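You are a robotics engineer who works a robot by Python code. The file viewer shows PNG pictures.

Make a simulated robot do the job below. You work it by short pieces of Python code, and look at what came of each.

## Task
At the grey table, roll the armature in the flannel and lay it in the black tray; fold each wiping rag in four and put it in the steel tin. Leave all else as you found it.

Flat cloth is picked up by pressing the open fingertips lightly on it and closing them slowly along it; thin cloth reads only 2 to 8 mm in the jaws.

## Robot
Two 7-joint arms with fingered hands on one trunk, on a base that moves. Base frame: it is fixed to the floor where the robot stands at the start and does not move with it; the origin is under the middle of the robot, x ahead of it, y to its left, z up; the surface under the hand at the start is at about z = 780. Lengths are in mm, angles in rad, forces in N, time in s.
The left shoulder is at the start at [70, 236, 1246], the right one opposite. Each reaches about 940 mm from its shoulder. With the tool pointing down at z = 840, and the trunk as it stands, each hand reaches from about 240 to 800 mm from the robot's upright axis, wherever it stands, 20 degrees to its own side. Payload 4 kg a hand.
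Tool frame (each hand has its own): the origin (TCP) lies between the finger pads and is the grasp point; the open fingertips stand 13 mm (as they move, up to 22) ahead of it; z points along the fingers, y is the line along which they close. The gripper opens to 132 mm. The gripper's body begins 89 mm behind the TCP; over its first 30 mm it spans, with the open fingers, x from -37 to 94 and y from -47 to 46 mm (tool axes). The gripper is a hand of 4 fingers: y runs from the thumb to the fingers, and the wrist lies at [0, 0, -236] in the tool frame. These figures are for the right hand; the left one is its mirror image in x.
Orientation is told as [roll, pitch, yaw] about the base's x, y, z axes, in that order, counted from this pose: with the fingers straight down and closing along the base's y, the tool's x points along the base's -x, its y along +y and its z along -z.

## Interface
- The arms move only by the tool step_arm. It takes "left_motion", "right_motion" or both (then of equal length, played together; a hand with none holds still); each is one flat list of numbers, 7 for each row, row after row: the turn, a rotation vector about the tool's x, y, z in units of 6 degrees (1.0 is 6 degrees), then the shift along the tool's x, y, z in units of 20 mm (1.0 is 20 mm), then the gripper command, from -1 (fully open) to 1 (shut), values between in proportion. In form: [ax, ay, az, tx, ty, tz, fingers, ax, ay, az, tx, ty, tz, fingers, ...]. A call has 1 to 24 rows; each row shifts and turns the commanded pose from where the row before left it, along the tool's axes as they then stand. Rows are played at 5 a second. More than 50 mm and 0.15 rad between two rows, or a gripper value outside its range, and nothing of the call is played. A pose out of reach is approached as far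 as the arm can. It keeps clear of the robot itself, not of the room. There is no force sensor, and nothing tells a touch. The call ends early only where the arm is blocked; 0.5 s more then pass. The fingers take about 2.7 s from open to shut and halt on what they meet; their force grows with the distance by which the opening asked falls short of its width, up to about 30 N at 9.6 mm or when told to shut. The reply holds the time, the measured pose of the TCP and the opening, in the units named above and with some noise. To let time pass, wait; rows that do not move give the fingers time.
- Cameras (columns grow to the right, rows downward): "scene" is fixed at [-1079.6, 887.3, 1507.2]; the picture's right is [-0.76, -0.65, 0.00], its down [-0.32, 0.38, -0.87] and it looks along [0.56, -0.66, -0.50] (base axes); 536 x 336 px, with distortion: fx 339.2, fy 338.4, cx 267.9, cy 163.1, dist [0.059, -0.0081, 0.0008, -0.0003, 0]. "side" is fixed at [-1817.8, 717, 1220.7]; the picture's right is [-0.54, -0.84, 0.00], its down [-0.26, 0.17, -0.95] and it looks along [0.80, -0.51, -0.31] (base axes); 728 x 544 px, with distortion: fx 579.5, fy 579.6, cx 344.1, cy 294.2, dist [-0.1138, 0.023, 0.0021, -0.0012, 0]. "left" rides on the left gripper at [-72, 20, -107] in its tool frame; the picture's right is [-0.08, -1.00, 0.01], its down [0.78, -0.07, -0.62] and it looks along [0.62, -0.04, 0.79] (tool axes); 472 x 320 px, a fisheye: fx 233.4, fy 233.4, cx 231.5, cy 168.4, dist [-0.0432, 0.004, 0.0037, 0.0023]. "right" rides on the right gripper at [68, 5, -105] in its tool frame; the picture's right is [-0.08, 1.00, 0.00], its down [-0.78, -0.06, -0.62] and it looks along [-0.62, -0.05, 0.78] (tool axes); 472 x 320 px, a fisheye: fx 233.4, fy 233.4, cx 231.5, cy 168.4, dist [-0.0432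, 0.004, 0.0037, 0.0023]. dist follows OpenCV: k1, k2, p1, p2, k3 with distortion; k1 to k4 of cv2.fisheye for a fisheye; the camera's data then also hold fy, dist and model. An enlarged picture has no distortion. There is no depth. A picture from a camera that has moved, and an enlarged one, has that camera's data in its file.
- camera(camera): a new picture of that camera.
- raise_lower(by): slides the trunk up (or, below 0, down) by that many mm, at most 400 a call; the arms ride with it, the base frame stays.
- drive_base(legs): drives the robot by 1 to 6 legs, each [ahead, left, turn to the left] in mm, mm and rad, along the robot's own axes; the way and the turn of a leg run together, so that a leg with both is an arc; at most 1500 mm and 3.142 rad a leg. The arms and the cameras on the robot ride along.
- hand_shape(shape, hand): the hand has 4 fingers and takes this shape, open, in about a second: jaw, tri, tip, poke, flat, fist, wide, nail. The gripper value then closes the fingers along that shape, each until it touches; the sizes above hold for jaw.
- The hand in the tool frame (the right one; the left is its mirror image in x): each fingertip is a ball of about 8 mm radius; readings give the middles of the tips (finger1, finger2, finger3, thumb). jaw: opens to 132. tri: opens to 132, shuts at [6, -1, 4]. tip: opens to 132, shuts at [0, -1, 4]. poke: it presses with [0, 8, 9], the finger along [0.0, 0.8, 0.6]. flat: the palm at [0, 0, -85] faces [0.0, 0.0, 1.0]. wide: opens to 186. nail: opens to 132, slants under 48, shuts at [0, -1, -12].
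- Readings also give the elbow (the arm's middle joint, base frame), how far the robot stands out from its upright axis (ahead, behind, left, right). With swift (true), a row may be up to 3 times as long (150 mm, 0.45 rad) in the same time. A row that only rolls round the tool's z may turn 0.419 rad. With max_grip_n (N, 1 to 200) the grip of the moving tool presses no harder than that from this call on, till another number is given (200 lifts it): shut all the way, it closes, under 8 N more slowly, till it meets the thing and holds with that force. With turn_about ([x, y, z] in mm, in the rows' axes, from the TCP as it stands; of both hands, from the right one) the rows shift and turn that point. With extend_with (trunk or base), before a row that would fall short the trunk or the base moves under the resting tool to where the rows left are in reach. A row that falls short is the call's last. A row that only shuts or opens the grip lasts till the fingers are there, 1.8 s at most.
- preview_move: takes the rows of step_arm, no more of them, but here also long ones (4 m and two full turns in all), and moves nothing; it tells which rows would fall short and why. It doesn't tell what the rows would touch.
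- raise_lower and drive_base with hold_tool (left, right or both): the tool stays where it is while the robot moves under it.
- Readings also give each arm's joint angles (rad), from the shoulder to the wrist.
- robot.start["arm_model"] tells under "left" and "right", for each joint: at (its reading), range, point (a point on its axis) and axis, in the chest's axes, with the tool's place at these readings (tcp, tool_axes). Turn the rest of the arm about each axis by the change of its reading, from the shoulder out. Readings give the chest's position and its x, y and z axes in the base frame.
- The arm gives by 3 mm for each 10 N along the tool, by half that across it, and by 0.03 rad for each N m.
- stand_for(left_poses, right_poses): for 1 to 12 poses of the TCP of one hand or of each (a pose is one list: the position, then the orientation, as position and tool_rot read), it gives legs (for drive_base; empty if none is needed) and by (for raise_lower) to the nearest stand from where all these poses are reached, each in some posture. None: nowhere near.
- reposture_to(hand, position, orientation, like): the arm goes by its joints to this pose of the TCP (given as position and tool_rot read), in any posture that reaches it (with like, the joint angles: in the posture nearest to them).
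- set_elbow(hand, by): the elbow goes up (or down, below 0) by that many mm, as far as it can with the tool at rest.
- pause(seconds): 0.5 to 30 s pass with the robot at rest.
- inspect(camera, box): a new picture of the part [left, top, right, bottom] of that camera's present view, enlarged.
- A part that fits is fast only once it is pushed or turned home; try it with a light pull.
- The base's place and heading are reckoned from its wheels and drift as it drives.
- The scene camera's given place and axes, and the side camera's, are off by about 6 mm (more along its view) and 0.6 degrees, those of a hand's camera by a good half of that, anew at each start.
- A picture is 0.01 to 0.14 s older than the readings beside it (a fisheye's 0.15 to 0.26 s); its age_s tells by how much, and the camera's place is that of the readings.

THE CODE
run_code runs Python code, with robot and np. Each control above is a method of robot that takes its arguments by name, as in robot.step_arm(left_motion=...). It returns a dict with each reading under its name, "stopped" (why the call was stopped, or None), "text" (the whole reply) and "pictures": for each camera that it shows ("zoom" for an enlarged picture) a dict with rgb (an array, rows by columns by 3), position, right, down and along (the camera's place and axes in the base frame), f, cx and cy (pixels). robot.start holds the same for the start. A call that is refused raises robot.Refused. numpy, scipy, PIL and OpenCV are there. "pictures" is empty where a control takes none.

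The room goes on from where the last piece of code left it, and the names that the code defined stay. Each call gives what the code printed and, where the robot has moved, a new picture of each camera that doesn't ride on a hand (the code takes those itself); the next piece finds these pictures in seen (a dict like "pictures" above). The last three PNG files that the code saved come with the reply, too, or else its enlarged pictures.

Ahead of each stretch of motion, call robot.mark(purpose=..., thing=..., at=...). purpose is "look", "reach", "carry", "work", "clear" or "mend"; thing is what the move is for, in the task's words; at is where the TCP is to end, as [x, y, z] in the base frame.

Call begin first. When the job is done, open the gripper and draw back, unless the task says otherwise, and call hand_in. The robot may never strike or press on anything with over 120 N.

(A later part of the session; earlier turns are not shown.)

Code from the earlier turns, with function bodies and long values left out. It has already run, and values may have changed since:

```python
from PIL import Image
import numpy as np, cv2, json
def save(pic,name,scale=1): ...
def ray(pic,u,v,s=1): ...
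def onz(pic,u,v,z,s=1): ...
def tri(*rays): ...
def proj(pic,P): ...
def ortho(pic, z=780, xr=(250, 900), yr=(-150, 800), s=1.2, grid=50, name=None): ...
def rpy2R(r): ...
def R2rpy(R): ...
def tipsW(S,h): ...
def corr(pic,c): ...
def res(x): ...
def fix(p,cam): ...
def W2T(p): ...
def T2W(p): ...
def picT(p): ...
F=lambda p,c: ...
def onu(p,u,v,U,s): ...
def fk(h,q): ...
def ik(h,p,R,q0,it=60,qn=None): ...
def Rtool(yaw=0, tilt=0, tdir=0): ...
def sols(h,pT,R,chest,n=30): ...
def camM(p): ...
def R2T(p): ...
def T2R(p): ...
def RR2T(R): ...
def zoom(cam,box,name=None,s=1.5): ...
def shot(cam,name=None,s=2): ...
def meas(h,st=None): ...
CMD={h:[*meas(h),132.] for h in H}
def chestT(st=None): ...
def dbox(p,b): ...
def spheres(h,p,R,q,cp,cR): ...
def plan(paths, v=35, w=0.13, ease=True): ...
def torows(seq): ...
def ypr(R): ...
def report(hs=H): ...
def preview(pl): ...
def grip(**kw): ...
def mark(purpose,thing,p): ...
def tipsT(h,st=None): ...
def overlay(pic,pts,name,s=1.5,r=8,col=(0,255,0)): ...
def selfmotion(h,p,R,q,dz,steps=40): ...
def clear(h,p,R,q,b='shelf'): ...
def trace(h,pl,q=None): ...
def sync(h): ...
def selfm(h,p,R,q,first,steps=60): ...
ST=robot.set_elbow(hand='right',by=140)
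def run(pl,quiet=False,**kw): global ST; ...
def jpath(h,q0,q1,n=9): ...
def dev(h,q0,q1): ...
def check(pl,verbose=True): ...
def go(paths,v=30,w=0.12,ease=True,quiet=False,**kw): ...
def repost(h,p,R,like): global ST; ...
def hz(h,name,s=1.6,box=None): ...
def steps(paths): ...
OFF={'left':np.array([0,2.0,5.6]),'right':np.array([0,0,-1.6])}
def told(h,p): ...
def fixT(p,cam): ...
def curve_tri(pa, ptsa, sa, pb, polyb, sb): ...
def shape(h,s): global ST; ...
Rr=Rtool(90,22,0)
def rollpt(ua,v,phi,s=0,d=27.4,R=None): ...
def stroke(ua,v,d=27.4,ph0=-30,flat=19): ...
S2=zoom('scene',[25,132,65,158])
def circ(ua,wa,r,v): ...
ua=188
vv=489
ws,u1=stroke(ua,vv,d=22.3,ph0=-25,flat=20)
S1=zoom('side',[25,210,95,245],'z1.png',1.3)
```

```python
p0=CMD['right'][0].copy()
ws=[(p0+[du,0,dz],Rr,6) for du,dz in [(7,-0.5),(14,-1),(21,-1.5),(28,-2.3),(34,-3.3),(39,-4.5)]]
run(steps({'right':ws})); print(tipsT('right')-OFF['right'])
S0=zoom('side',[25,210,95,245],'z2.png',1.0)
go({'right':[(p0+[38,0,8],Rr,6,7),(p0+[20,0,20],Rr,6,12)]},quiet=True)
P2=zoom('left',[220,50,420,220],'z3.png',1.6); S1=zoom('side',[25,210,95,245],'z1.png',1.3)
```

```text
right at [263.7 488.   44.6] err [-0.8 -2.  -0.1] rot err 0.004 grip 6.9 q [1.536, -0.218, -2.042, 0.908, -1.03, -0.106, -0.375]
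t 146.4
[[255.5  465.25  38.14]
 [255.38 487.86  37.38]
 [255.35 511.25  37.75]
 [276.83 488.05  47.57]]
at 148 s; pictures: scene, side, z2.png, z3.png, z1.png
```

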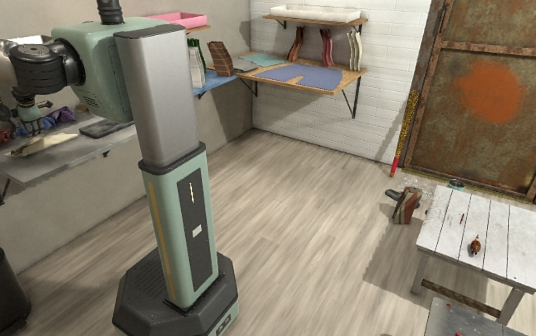

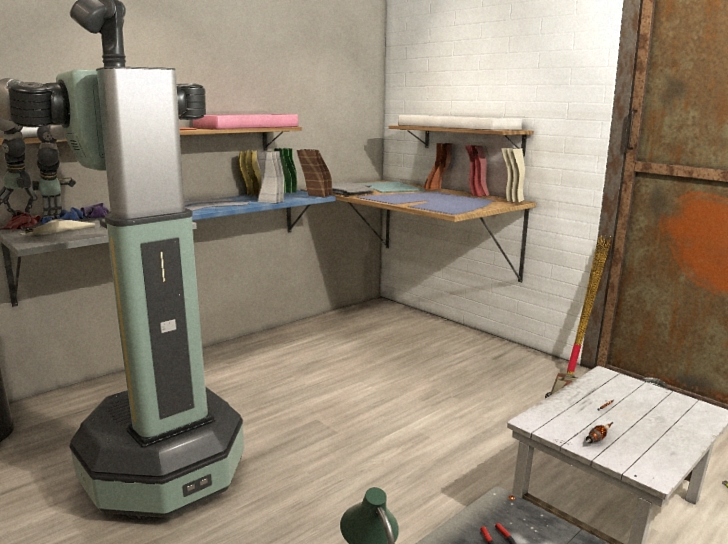

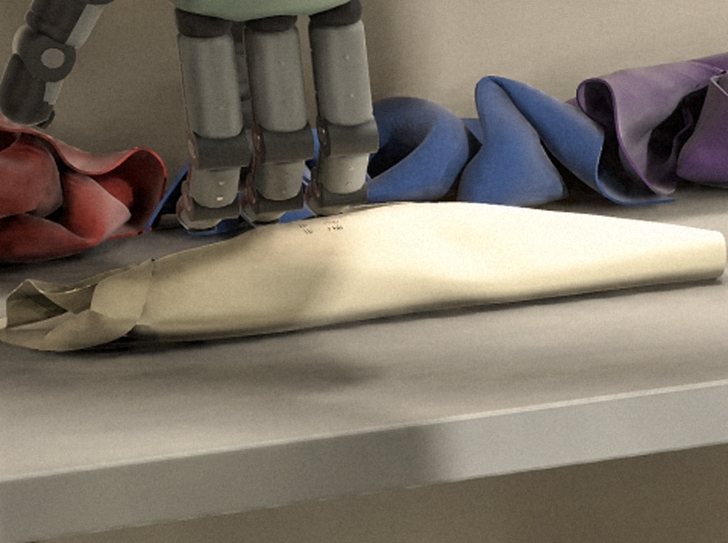

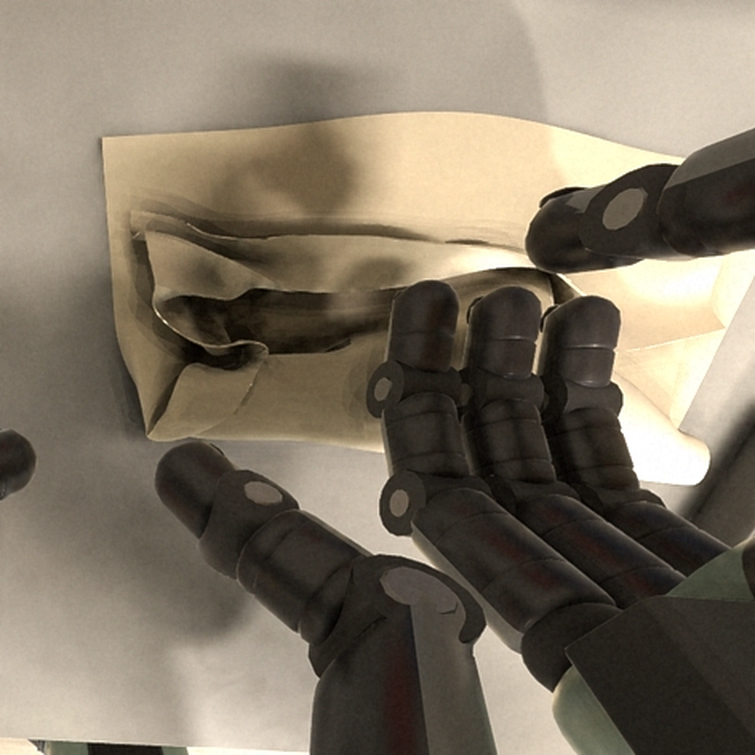

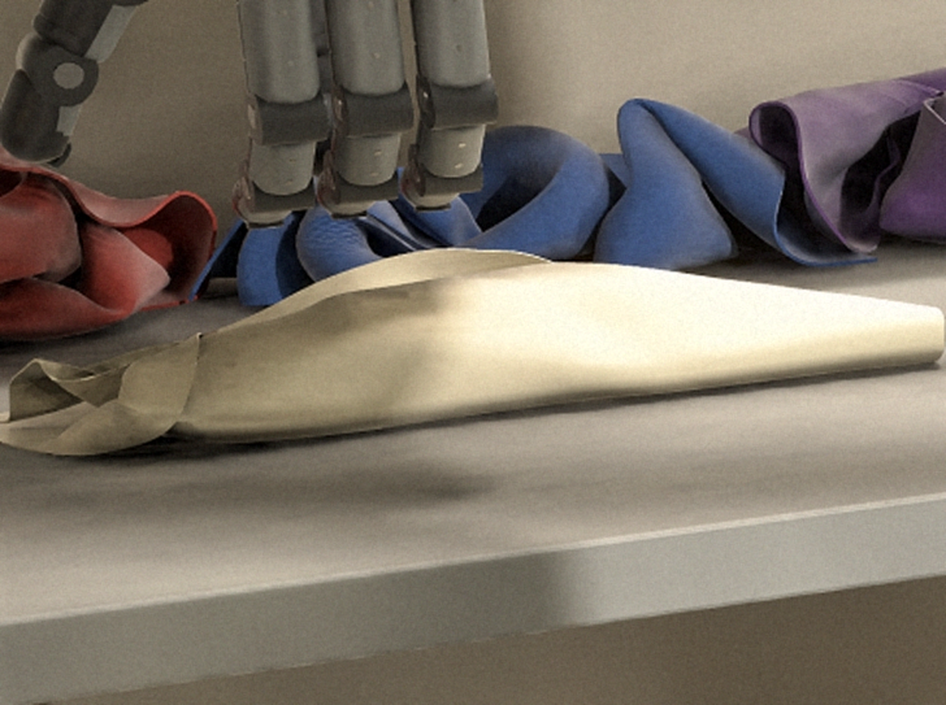

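```python
Rt=Rtool(90,14,0); thumb=np.array([0,-55.,3.5])
def tpt(ua,v,phi,d=24):
    ph=np.radians(phi); c=np.array([ua+d*np.sin(ph),v,20.3+d*np.cos(ph)])
    return told('right',c-Rt@thumb)+[1.2,1.5,-0.3]
mark('mend','armature in the flannel',tpt(199,478,-35))
go({'right':[((190,484,72),Rtool(90,18,0),48),(tpt(199,478,-30,44),Rt,90)]},v=16); print(ST['right_fingertips'],tipsT('right')-OFF['right'])
def ov(S,n,s,circles,tips=None):
    overlay(S,tips if tips is not None else np.zeros((0,3)),n,s,r=8); im=np.array(Image.open(n))
    for c in circles:
        for p in circ(*c):
            uv=proj(S,p)*s; cv2.circle(im,(int(uv[0]),int(uv[1])),2,(255,0,0),-1)
    Image.fromarray(im).save(n)
tp=tipsT('right')-OFF['right']
P2=zoom('left',[220,50,420,220]); ov(P2,'z3.png',1.8,[(199,20.3,20.5,478)],tp)
S2=zoom('scene',[15,128,80,168]); ov(S2,'z2.png',2,[(199,20.3,20.5,478)],tp)
P1=zoom('right',[70,40,290,240]); ov(P1,'z1.png',1.8,[(199,20.3,20.5,478)],tp)
```

```text
right rows 10 ikerr 0.001 {} q [ 1.56 -0.08 -1.93  1.42 -1.2  -0.2  -0.07] min margin 0.21 (J2)
arm-arm (23, 'wrist', 'j5', 0)
right at [122.7 477.7  46.7] err [-1.3 -1.8  0.1] rot err 0.003 grip 67.8 q [1.574, -0.065, -1.934, 1.459, -1.196, -0.206, -0.04]
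t 150.8
[[23.4, 41.4, 5.7], [0.4, 41.5, 6.2], [-24.1, 41.9, 5.7], [0.0, -43.2, 3.8]] [[ 83.95 454.3   32.64]
 [ 83.99 477.31  32.18]
 [ 83.49 501.8   32.62]
 [165.56 477.62  55.13]]
at 151 s; pictures: scene, side, z3.png, z2.png, z1.png
```

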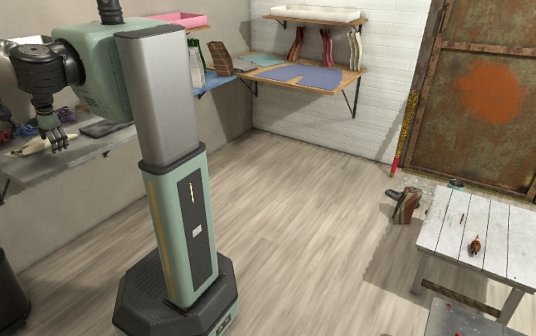

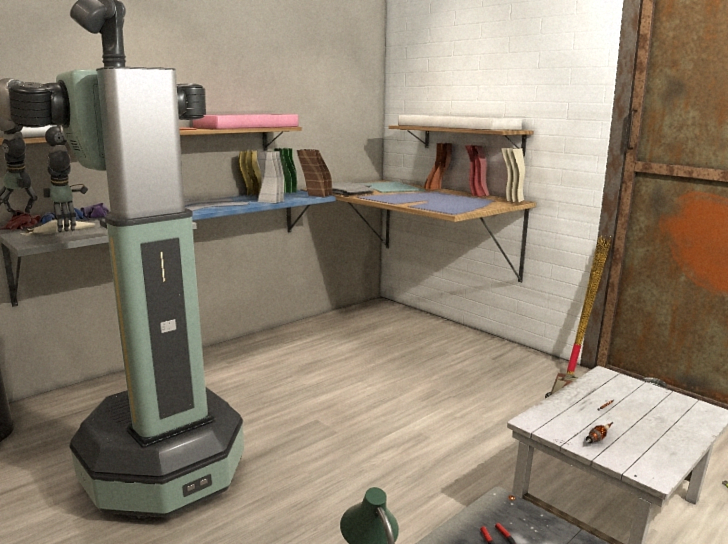

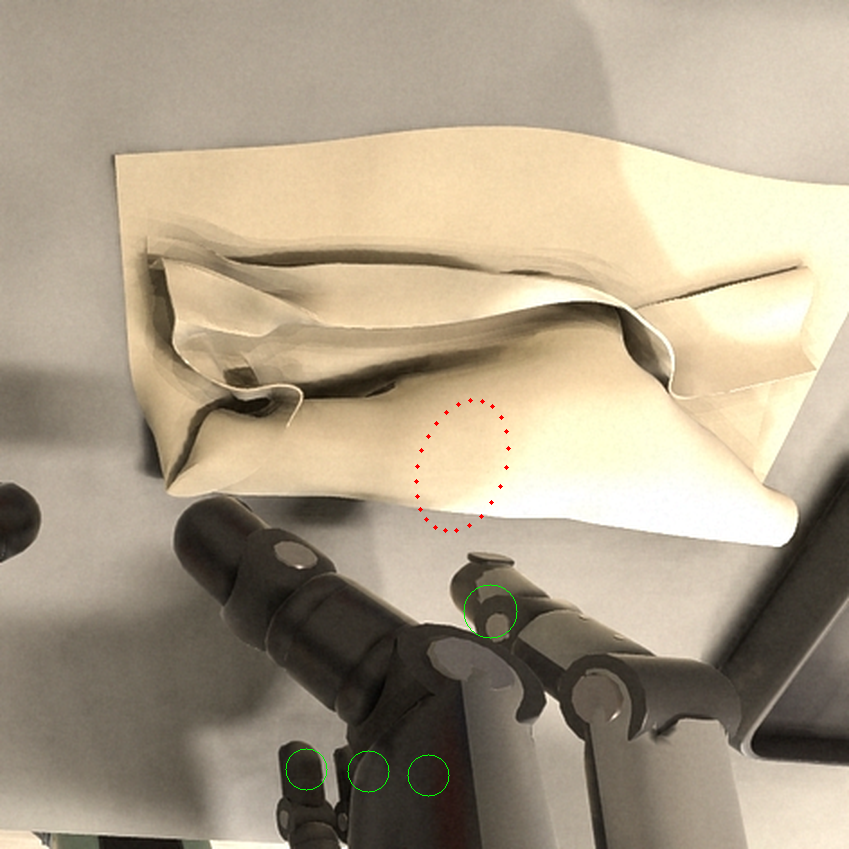

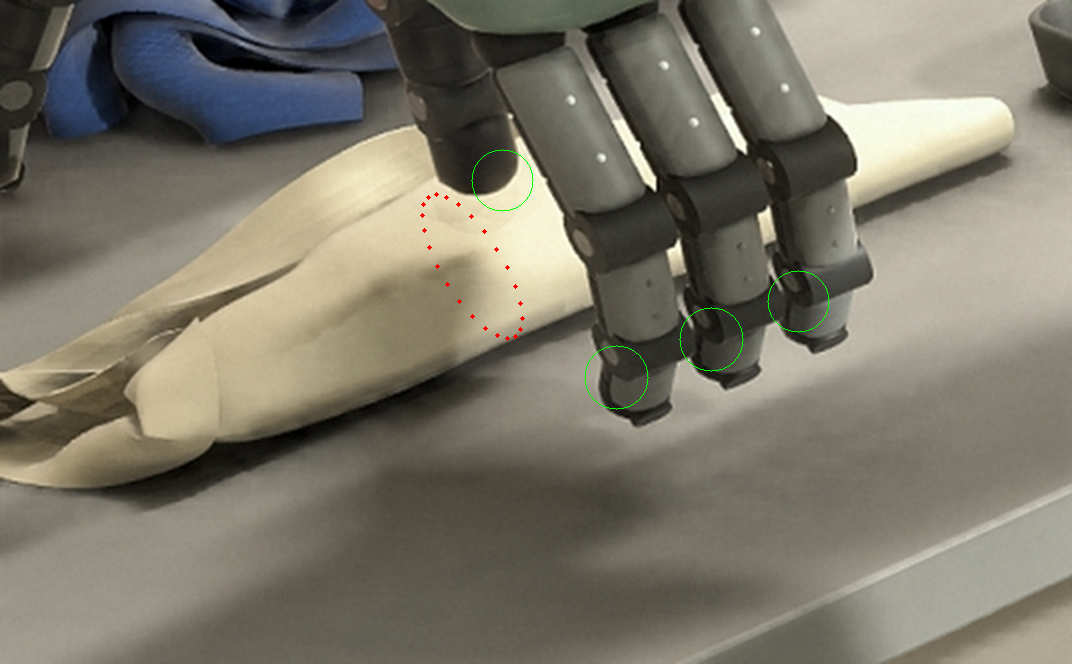

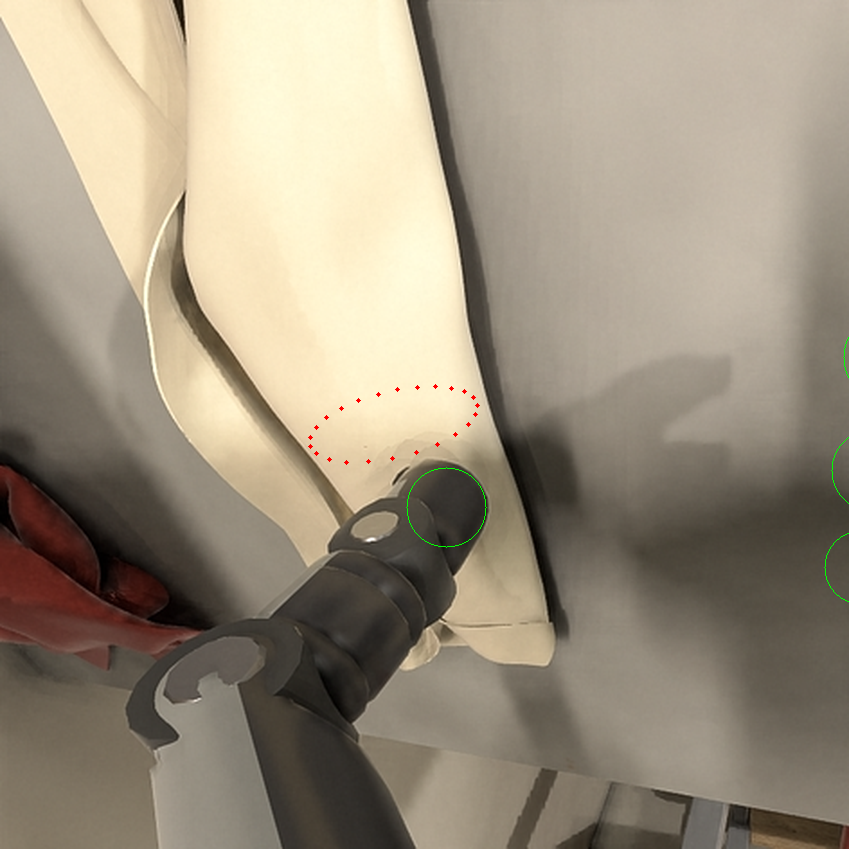

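```python
ua=201; vv=479
go({'right':[(tpt(ua,vv,-30,32),Rt,90,8),(tpt(ua,vv,-30,24),Rt,90,4)]},quiet=True); report(['right']); print(tipsT('right')[3]-OFF['right'])
mark('work','armature in the flannel',tpt(ua+28,vv,30))
ws=[(tpt(ua+np.radians(ph+30)*27,vv,ph),Rt,90) for ph in np.linspace(-30,0,6)[1:]]
run(steps({'right':ws})); print(tipsT('right')[3]-OFF['right'])
tp=tipsT('right')-OFF['right']
P2=zoom('left',[220,50,420,220]); ov(P2,'z3.png',1.6,[(ua+14,20.3,20.5,478)],tp)
P1=zoom('right',[70,40,290,240]); ov(P1,'z1.png',1.6,[(ua+14,20.3,20.5,478)],tp)
```

```text
right at [134.6 478.7  30.3] err [-1.4 -1.8  1. ] rot err 0.003 grip 89.1 q [1.545, -0.082, -1.958, 1.386, -1.161, -0.206, -0.093]
[188.82 478.41  41.39]
right at [161.7 478.3  33.3] err [-0.4 -2.2  0.8] rot err 0.003 grip 89.4 q [1.548, -0.096, -1.963, 1.286, -1.143, -0.161, -0.169]
t 153.9
[215.96 478.1   44.39]
at 154 s; pictures: scene, side, z3.png, z1.png
```

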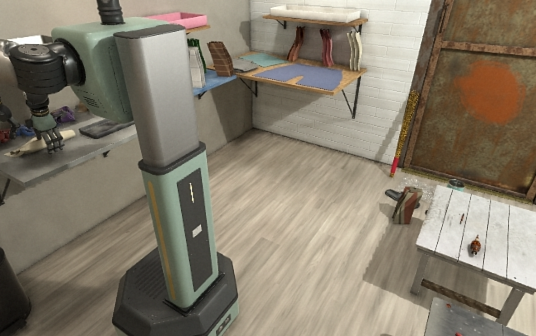

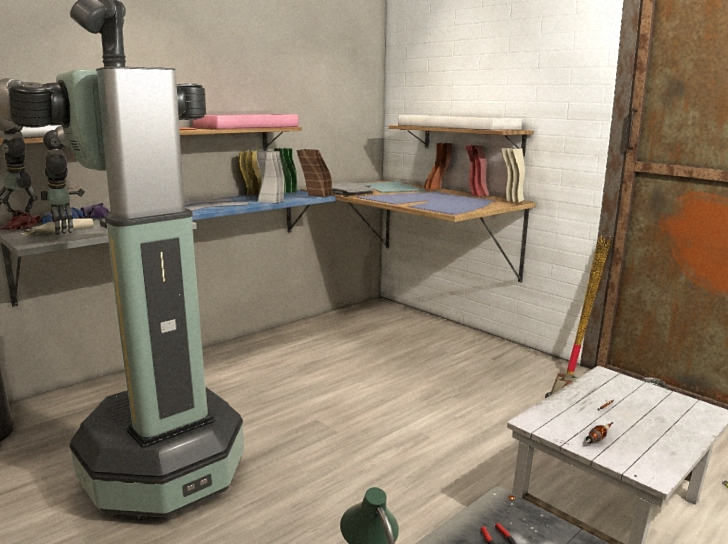

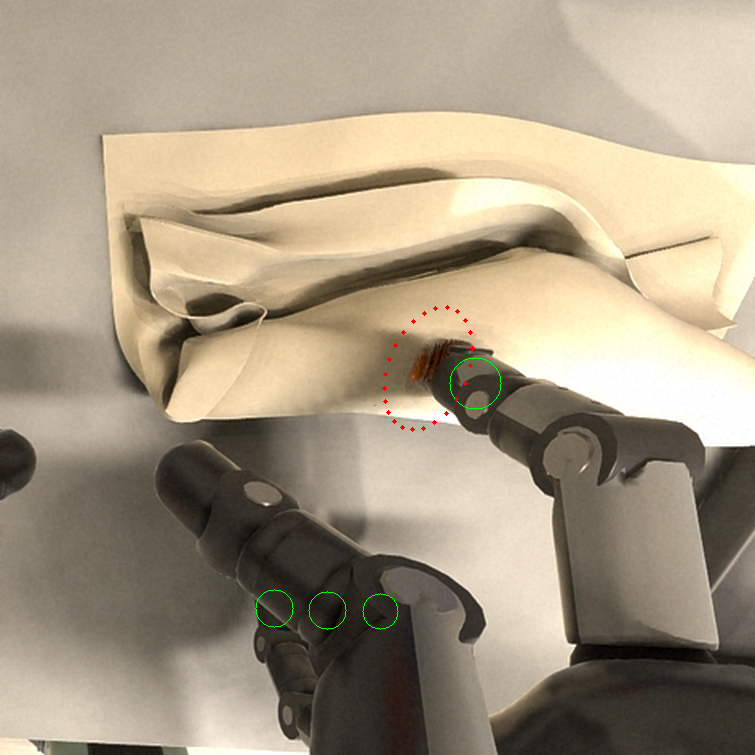

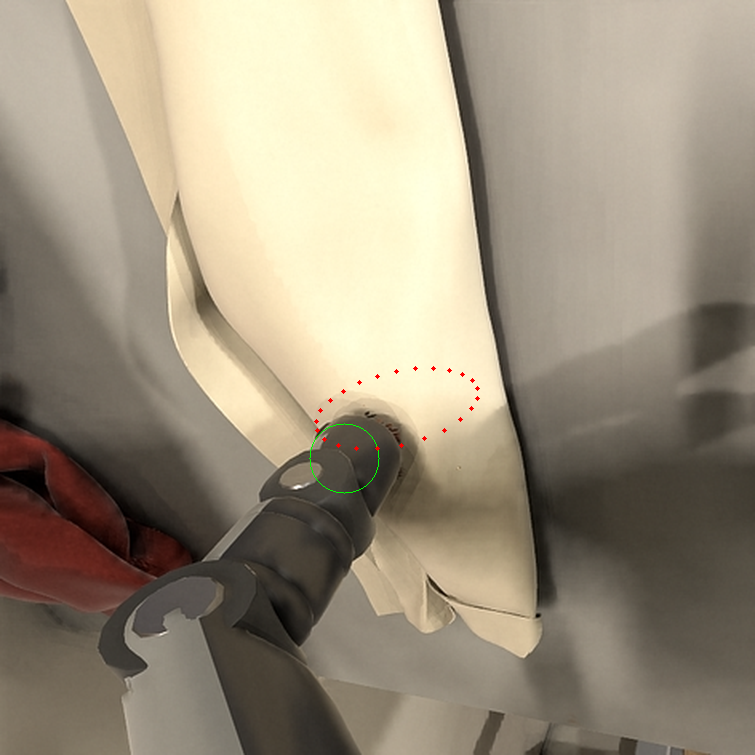

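```python
ua=214
mark('mend','armature in the flannel',tpt(178,vv,-25))
ws=[(tpt(ua+np.radians(ph)*27,vv,ph,23.5),Rt,90) for ph in np.linspace(0,-36,7)[1:]]
run(steps({'right':ws})); u2=ua-np.radians(36)*27
go({'right':[(tpt(u2,vv,-30,36),Rt,90,8),(tpt(u2,vv,5,38),Rt,90,12)]},quiet=True)
tp=tipsT('right')-OFF['right']
P2=zoom('left',[220,50,420,220]); ov(P2,'z3.png',1.6,[(u2,20.3,20.5,478)],tp)
P1=zoom('right',[70,40,290,240]); ov(P1,'z1.png',1.6,[(u2,20.3,20.5,478)],tp)
S1=zoom('side',[25,210,95,245]); ov(S1,'z2.png',1.3,[(u2,20.3,20.5,478)],tp)
```

```text
right at [128.7 478.6  28. ] err [-1.5 -1.9  0.5] rot err 0.002 grip 90.3 q [1.536, -0.077, -1.953, 1.403, -1.169, -0.22, -0.08]
t 155.9
at 157 s; pictures: scene, side, z3.png, z1.png, z2.png
```

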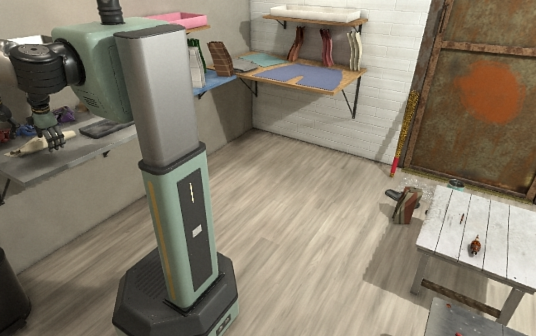

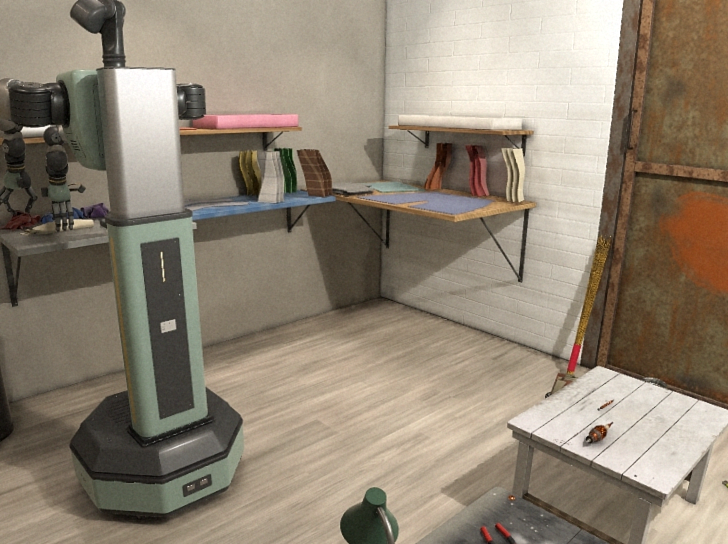

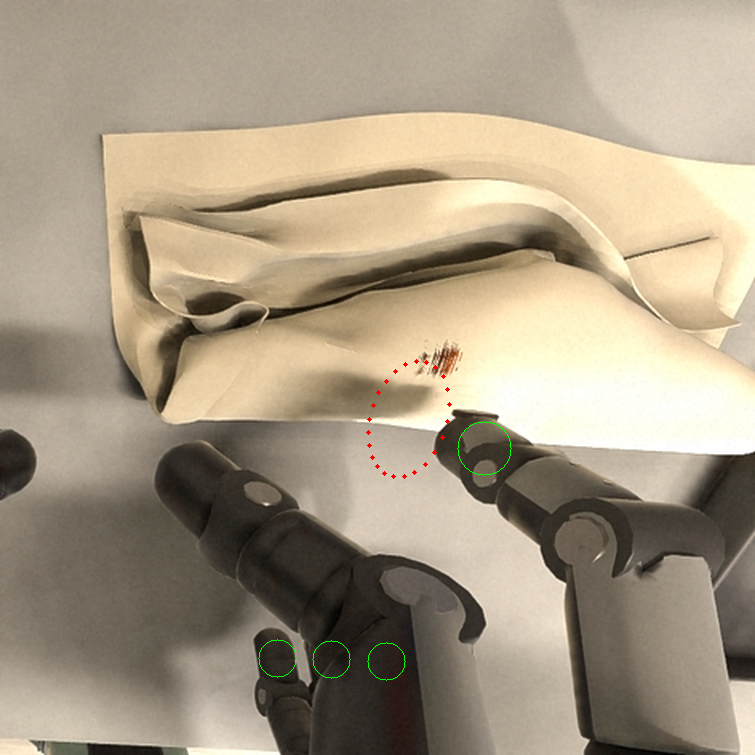

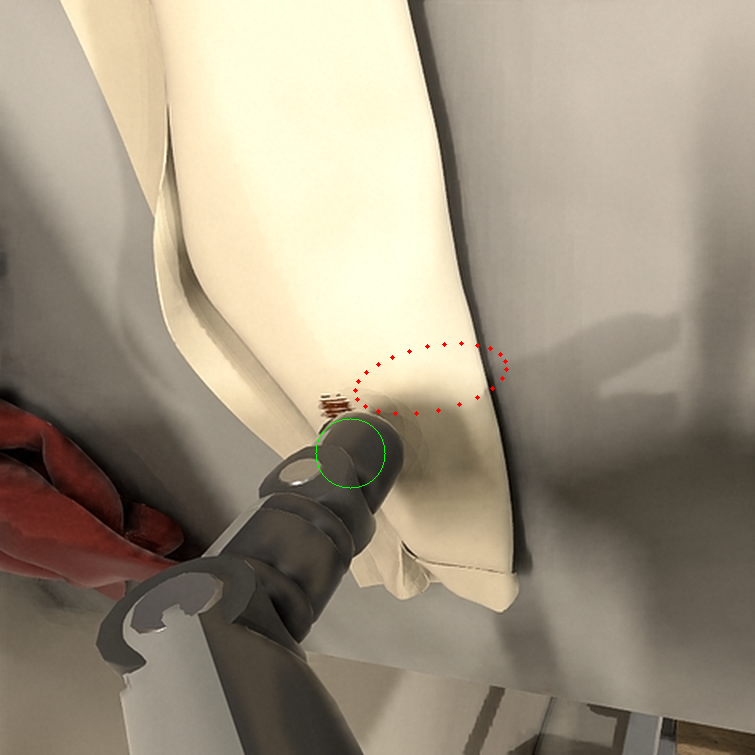

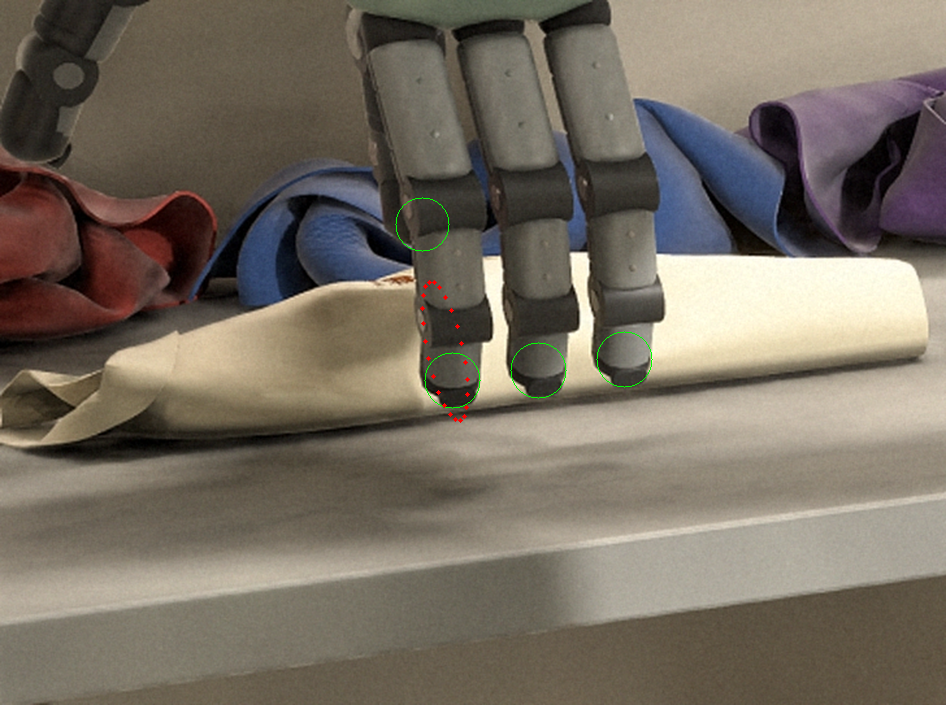

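```python
R90=Rtool(90,0)
mark('mend','armature in the flannel',(205,478,14))
go({'right':[((165,479,66),Rtool(90,8,0),112),((200,478,68),Rtool(90,2,0),132)]},v=16); print(ST['right_fingertips'])
P2=zoom('left',[220,40,420,220]); P1=zoom('right',[90,30,330,240]); tp=tipsT('right')-OFF['right']
ov(P2,'z3.png',1.8,[(220,20.3,20.5,478)],tp); ov(P1,'z1.png',1.8,[(220,20.3,20.5,478)],tp)
```

```text
right rows 6 ikerr 0.001 {'shelf': (35, 'wrist', 6), 'tin': (46, 'wrist', 6)} q [ 1.57 -0.26 -1.99  0.77 -1.25  0.26 -0.49] min margin 0.14 (J2)
arm-arm (29, 'wrist', 'j5', 6)
right at [198.6 476.2  68.4] err [-1.4 -1.8  0.4] rot err 0.003 grip 132.0 q [1.574, -0.222, -1.96, 0.834, -1.257, 0.229, -0.471]
t 159.6
[[23.4, 74.3, 5.2], [0.3, 74.4, 5.2], [-22.9, 74.5, 5.3], [0.3, -76.6, 4.7]]
at 160 s; pictures: scene, side, z3.png, z1.png
```

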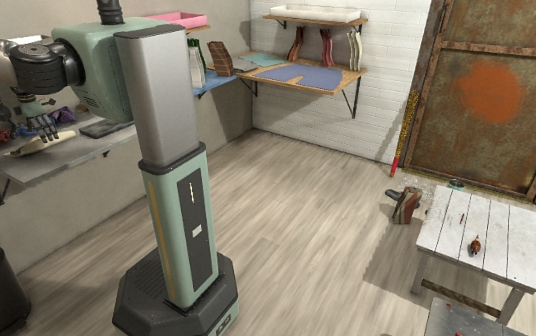

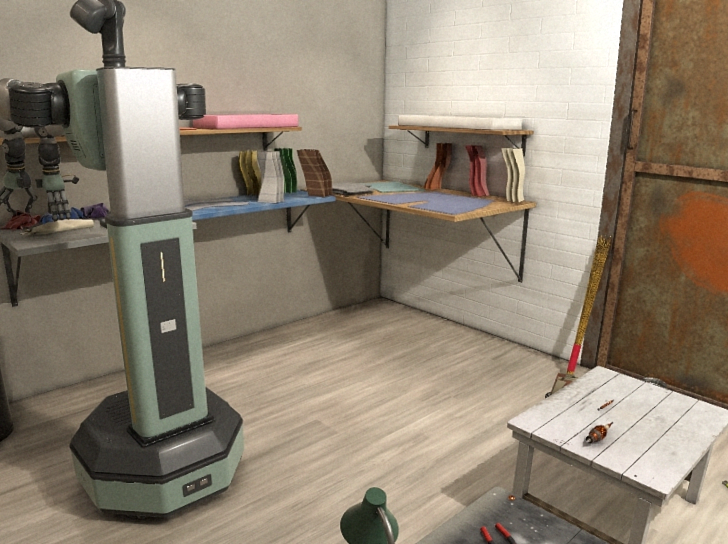

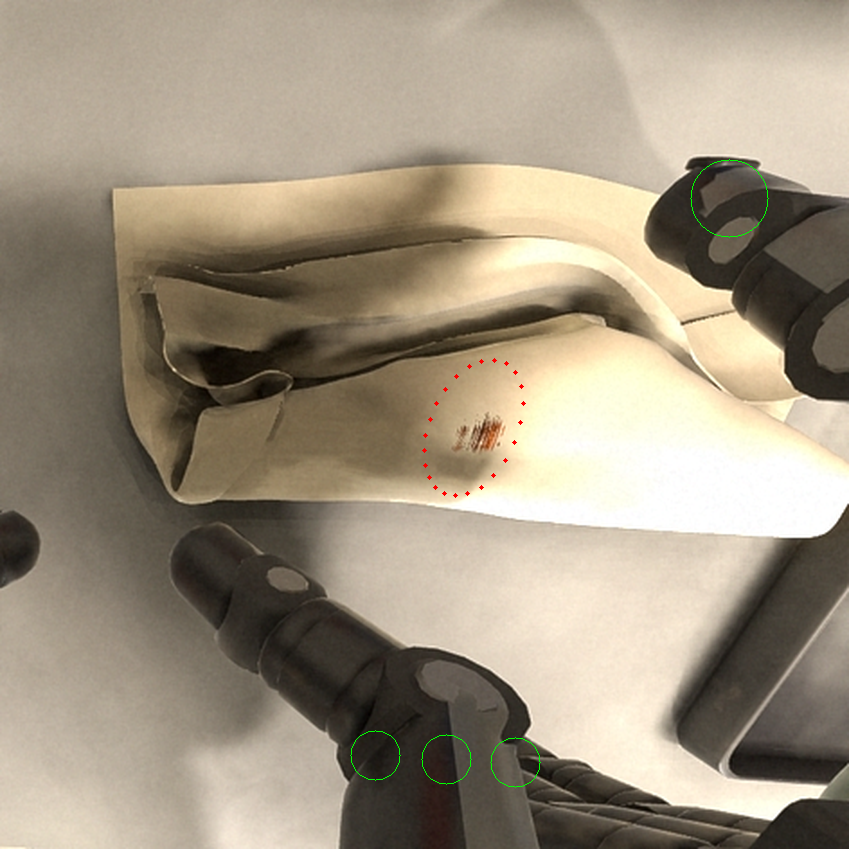

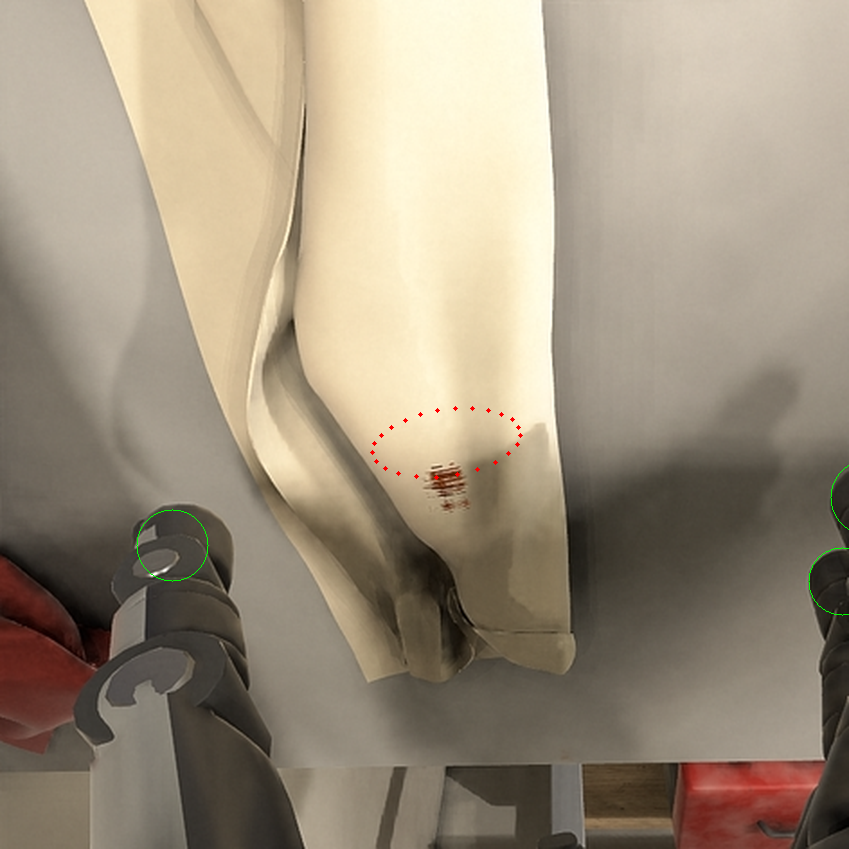

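```python
def span(uf,ut,w=14.4,v=482,tilt=0):
    g=ut-uf-19; return ((uf+ut)/2+0.5,v,w),Rtool(90,tilt,0),g
go({'right':[((204,482,30),R90,132,12),((204,482,14.4),R90,132,7)]},quiet=True); report(['right'])
run(steps({'right':[span(130,ut) for ut in (274,267,260,253,247,247)]})); print(tipsT('right')-OFF['right'])
P2=zoom('left',[220,40,420,220],'z3.png',1.8); P1=zoom('right',[70,30,310,240],'z1.png',1.8)
```

```text
right at [202.2 480.9  14.6] err [-1.8 -1.1  0.2] rot err 0.004 grip 132.0 q [1.449, -0.368, -2.112, 0.518, -1.204, 0.361, -0.586]
right at [187.8 480.3  14.5] err [-1.2 -1.7  0.1] rot err 0.004 grip 97.8 q [1.464, -0.291, -2.026, 0.688, -1.213, 0.257, -0.524]
t 164.5
[[130.49 457.07  12.23]
 [130.47 480.77  11.63]
 [131.16 503.37  11.23]
 [245.58 480.14  12.27]]
at 165 s; pictures: scene, side, z3.png, z1.png
```

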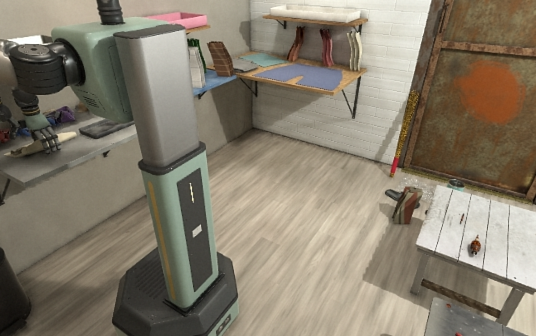

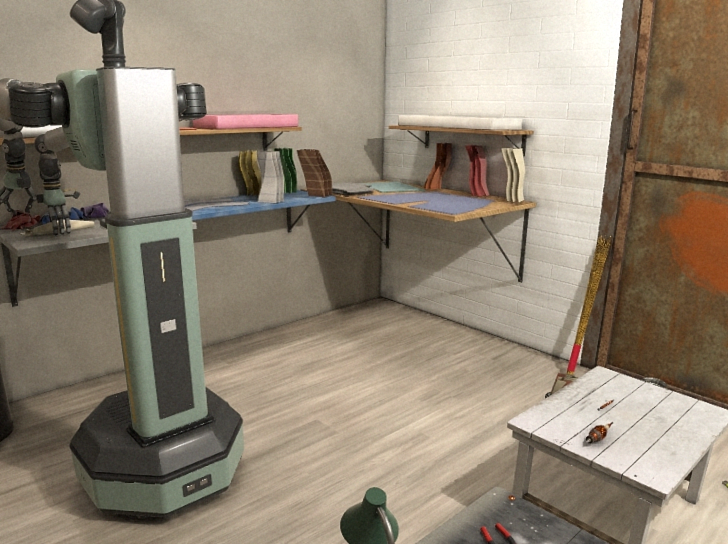

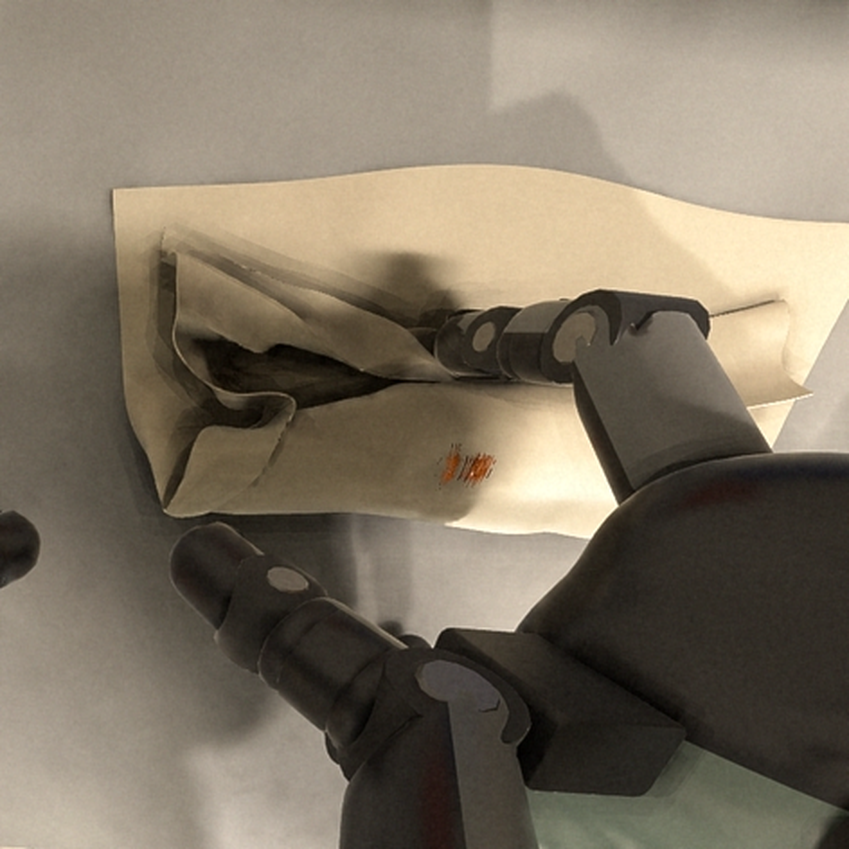

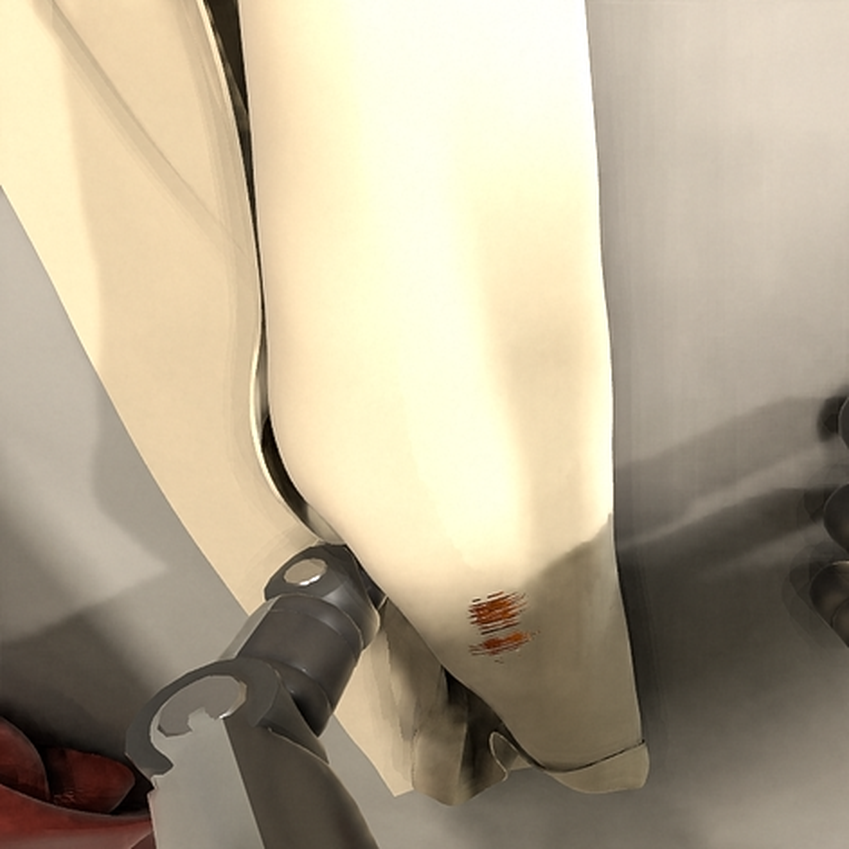

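```python
mark('work','armature in the flannel',(206,482,14))
run(steps({'right':[span(uf,ut) for uf,ut in ((138,245),(146,243),(154,241),(162,239),(170,237),(176,235))]}),max_grip_n=18,quiet=True)
grip(right=0); print(ST['right_fingertips']); print(tipsT('right')-OFF['right'])
P2=zoom('left',[220,40,420,220],'z3.png',1.6); P1=zoom('right',[110,30,350,240],'z1.png',1.6); S1=zoom('side',[25,210,95,245],'z2.png',1.2)
```

```text
right at [205.1 480.4  14.3] err [-0.9 -1.6 -0.1] rot err 0.005 grip 32.7 q [1.442, -0.379, -2.122, 0.489, -1.206, 0.375, -0.6]
t 168.6
[[22.3, 21.7, 5.5], [-0.3, 25.1, 6.2], [-22.8, 22.2, 5.8], [-1.0, -25.9, 1.8]]
[[183.4  458.07  10.53]
 [179.96 480.66   9.8 ]
 [182.83 503.17  10.14]
 [230.98 481.45  13.99]]
at 170 s; pictures: scene, side, z3.png, z1.png, z2.png
```

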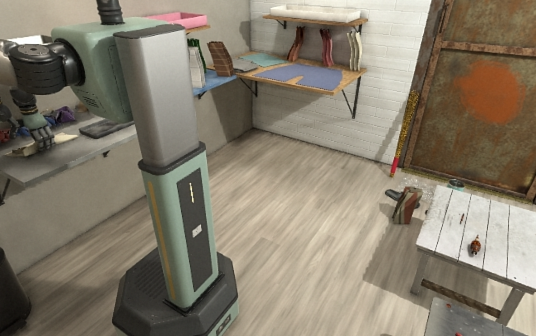

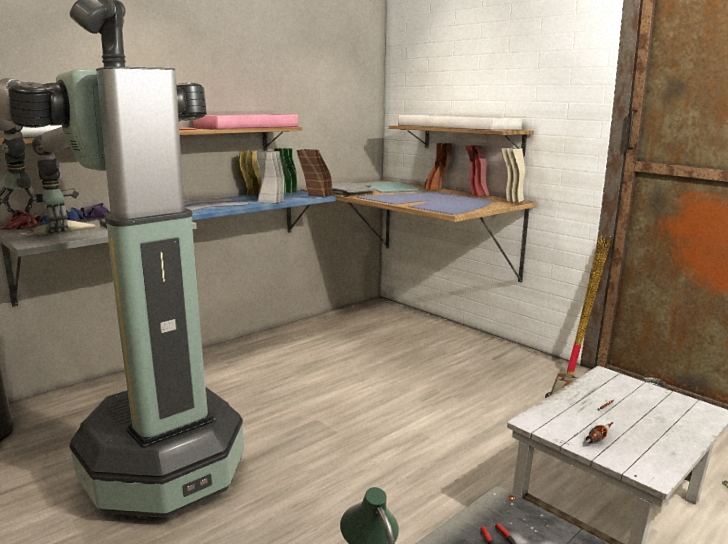

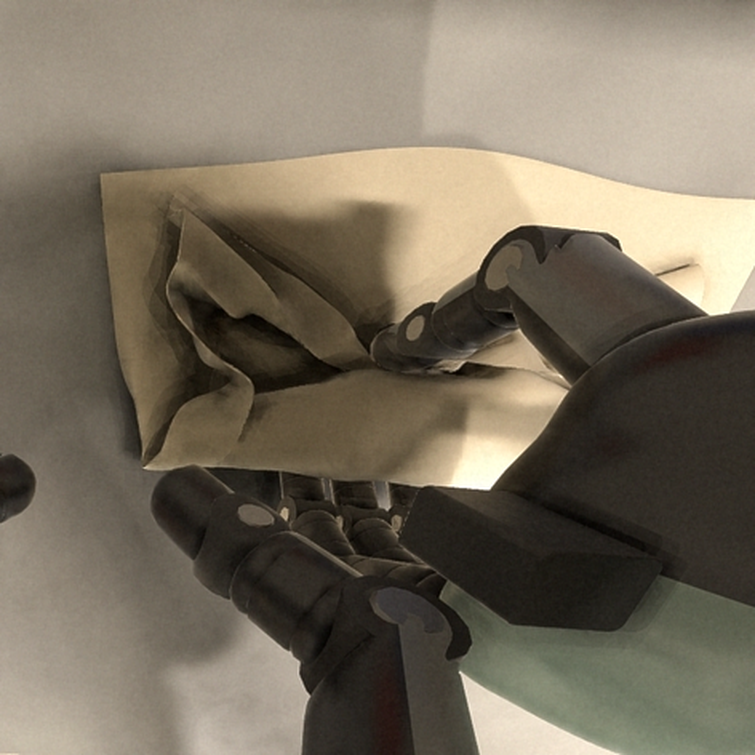

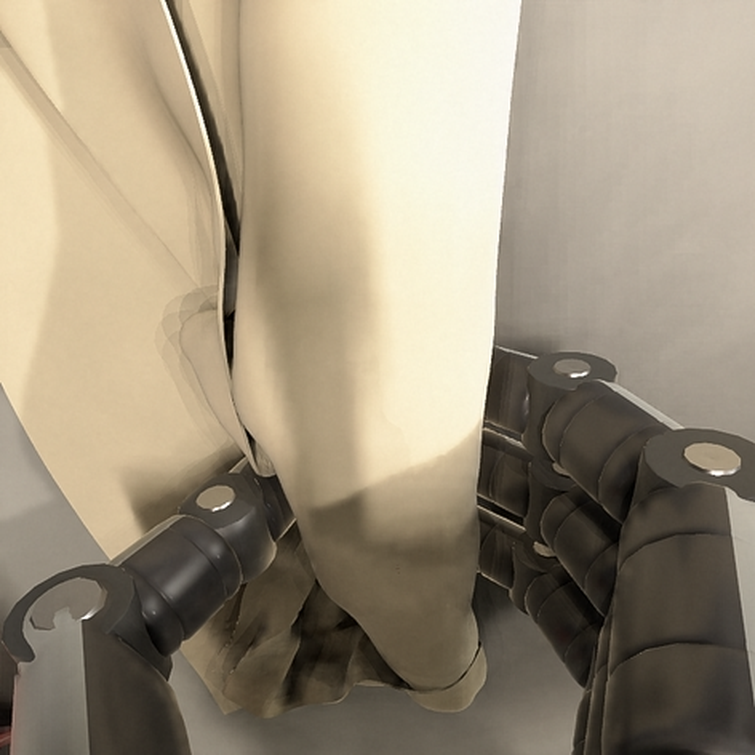

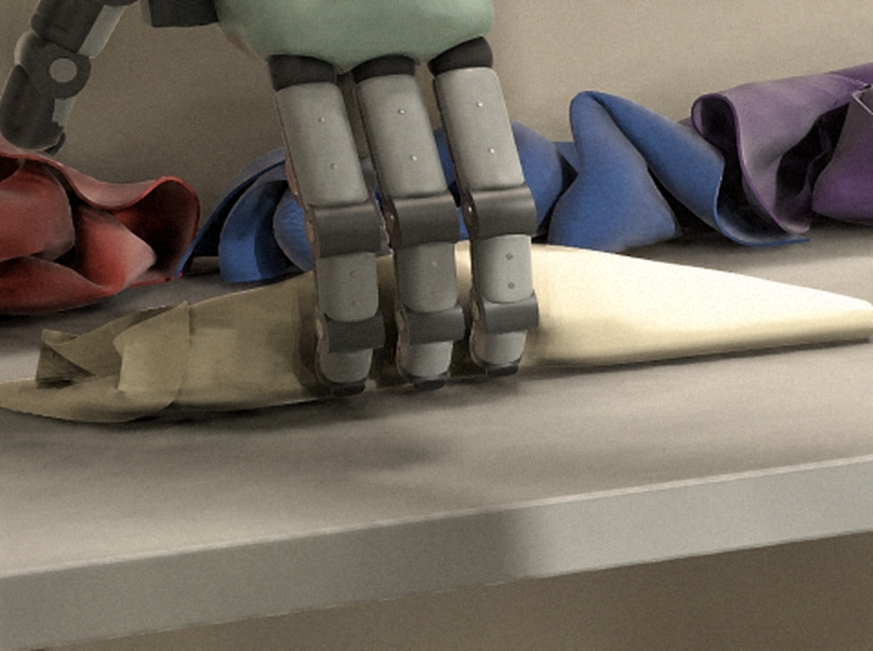

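```python
def Rturn(t): return Rtool(90,t,0) if t>=0 else Rtool(90,-t,180)
def axpose(ua,wa,t,zc=-5.5,v=482):
    R=Rturn(t); return told('right',np.array([ua,v,wa])-R@np.array([0,0,zc]))+[1,0,0],R
pl=go({'right':[((196,482,18),R90,0,10),((140,482,19),R90,0),(*axpose(92,23.5,-6),0,14),(*axpose(96,21.5,-10),0,4)]},v=22); print(ST['right_fingertips']); print(tipsT('right')-OFF['right'])
P2=zoom('left',[200,80,400,260],'z3.png',1.6); P1=zoom('right',[110,30,350,240],'z1.png',1.6); S2=zoom('scene',[10,125,95,178],'z2.png',1.6)
```

```text
right rows 10 ikerr 0.005 {} q [ 1.59 -0.23 -2.17  1.08 -1.07  0.46 -0.2 ] min margin 0.02 (J2)
arm-arm (13, 'wrist', 'j5', 1)
right at [ 93.  479.6  16.7] err [-3.1 -2.4  2.2] rot err 0.005 grip 32.7 q [1.485, -0.159, -1.944, 1.061, -1.264, 0.262, -0.325]
t 172.1
[[22.3, 21.7, 5.5], [-0.3, 25.1, 6.2], [-22.8, 22.2, 5.8], [-1.0, -25.9, 1.8]]
[[ 70.63 457.3   16.6 ]
 [ 67.2  479.91  16.59]
 [ 70.16 502.4   16.57]
 [118.18 480.55  12.  ]]
at 172 s; pictures: scene, side, z3.png, z1.png, z2.png
```

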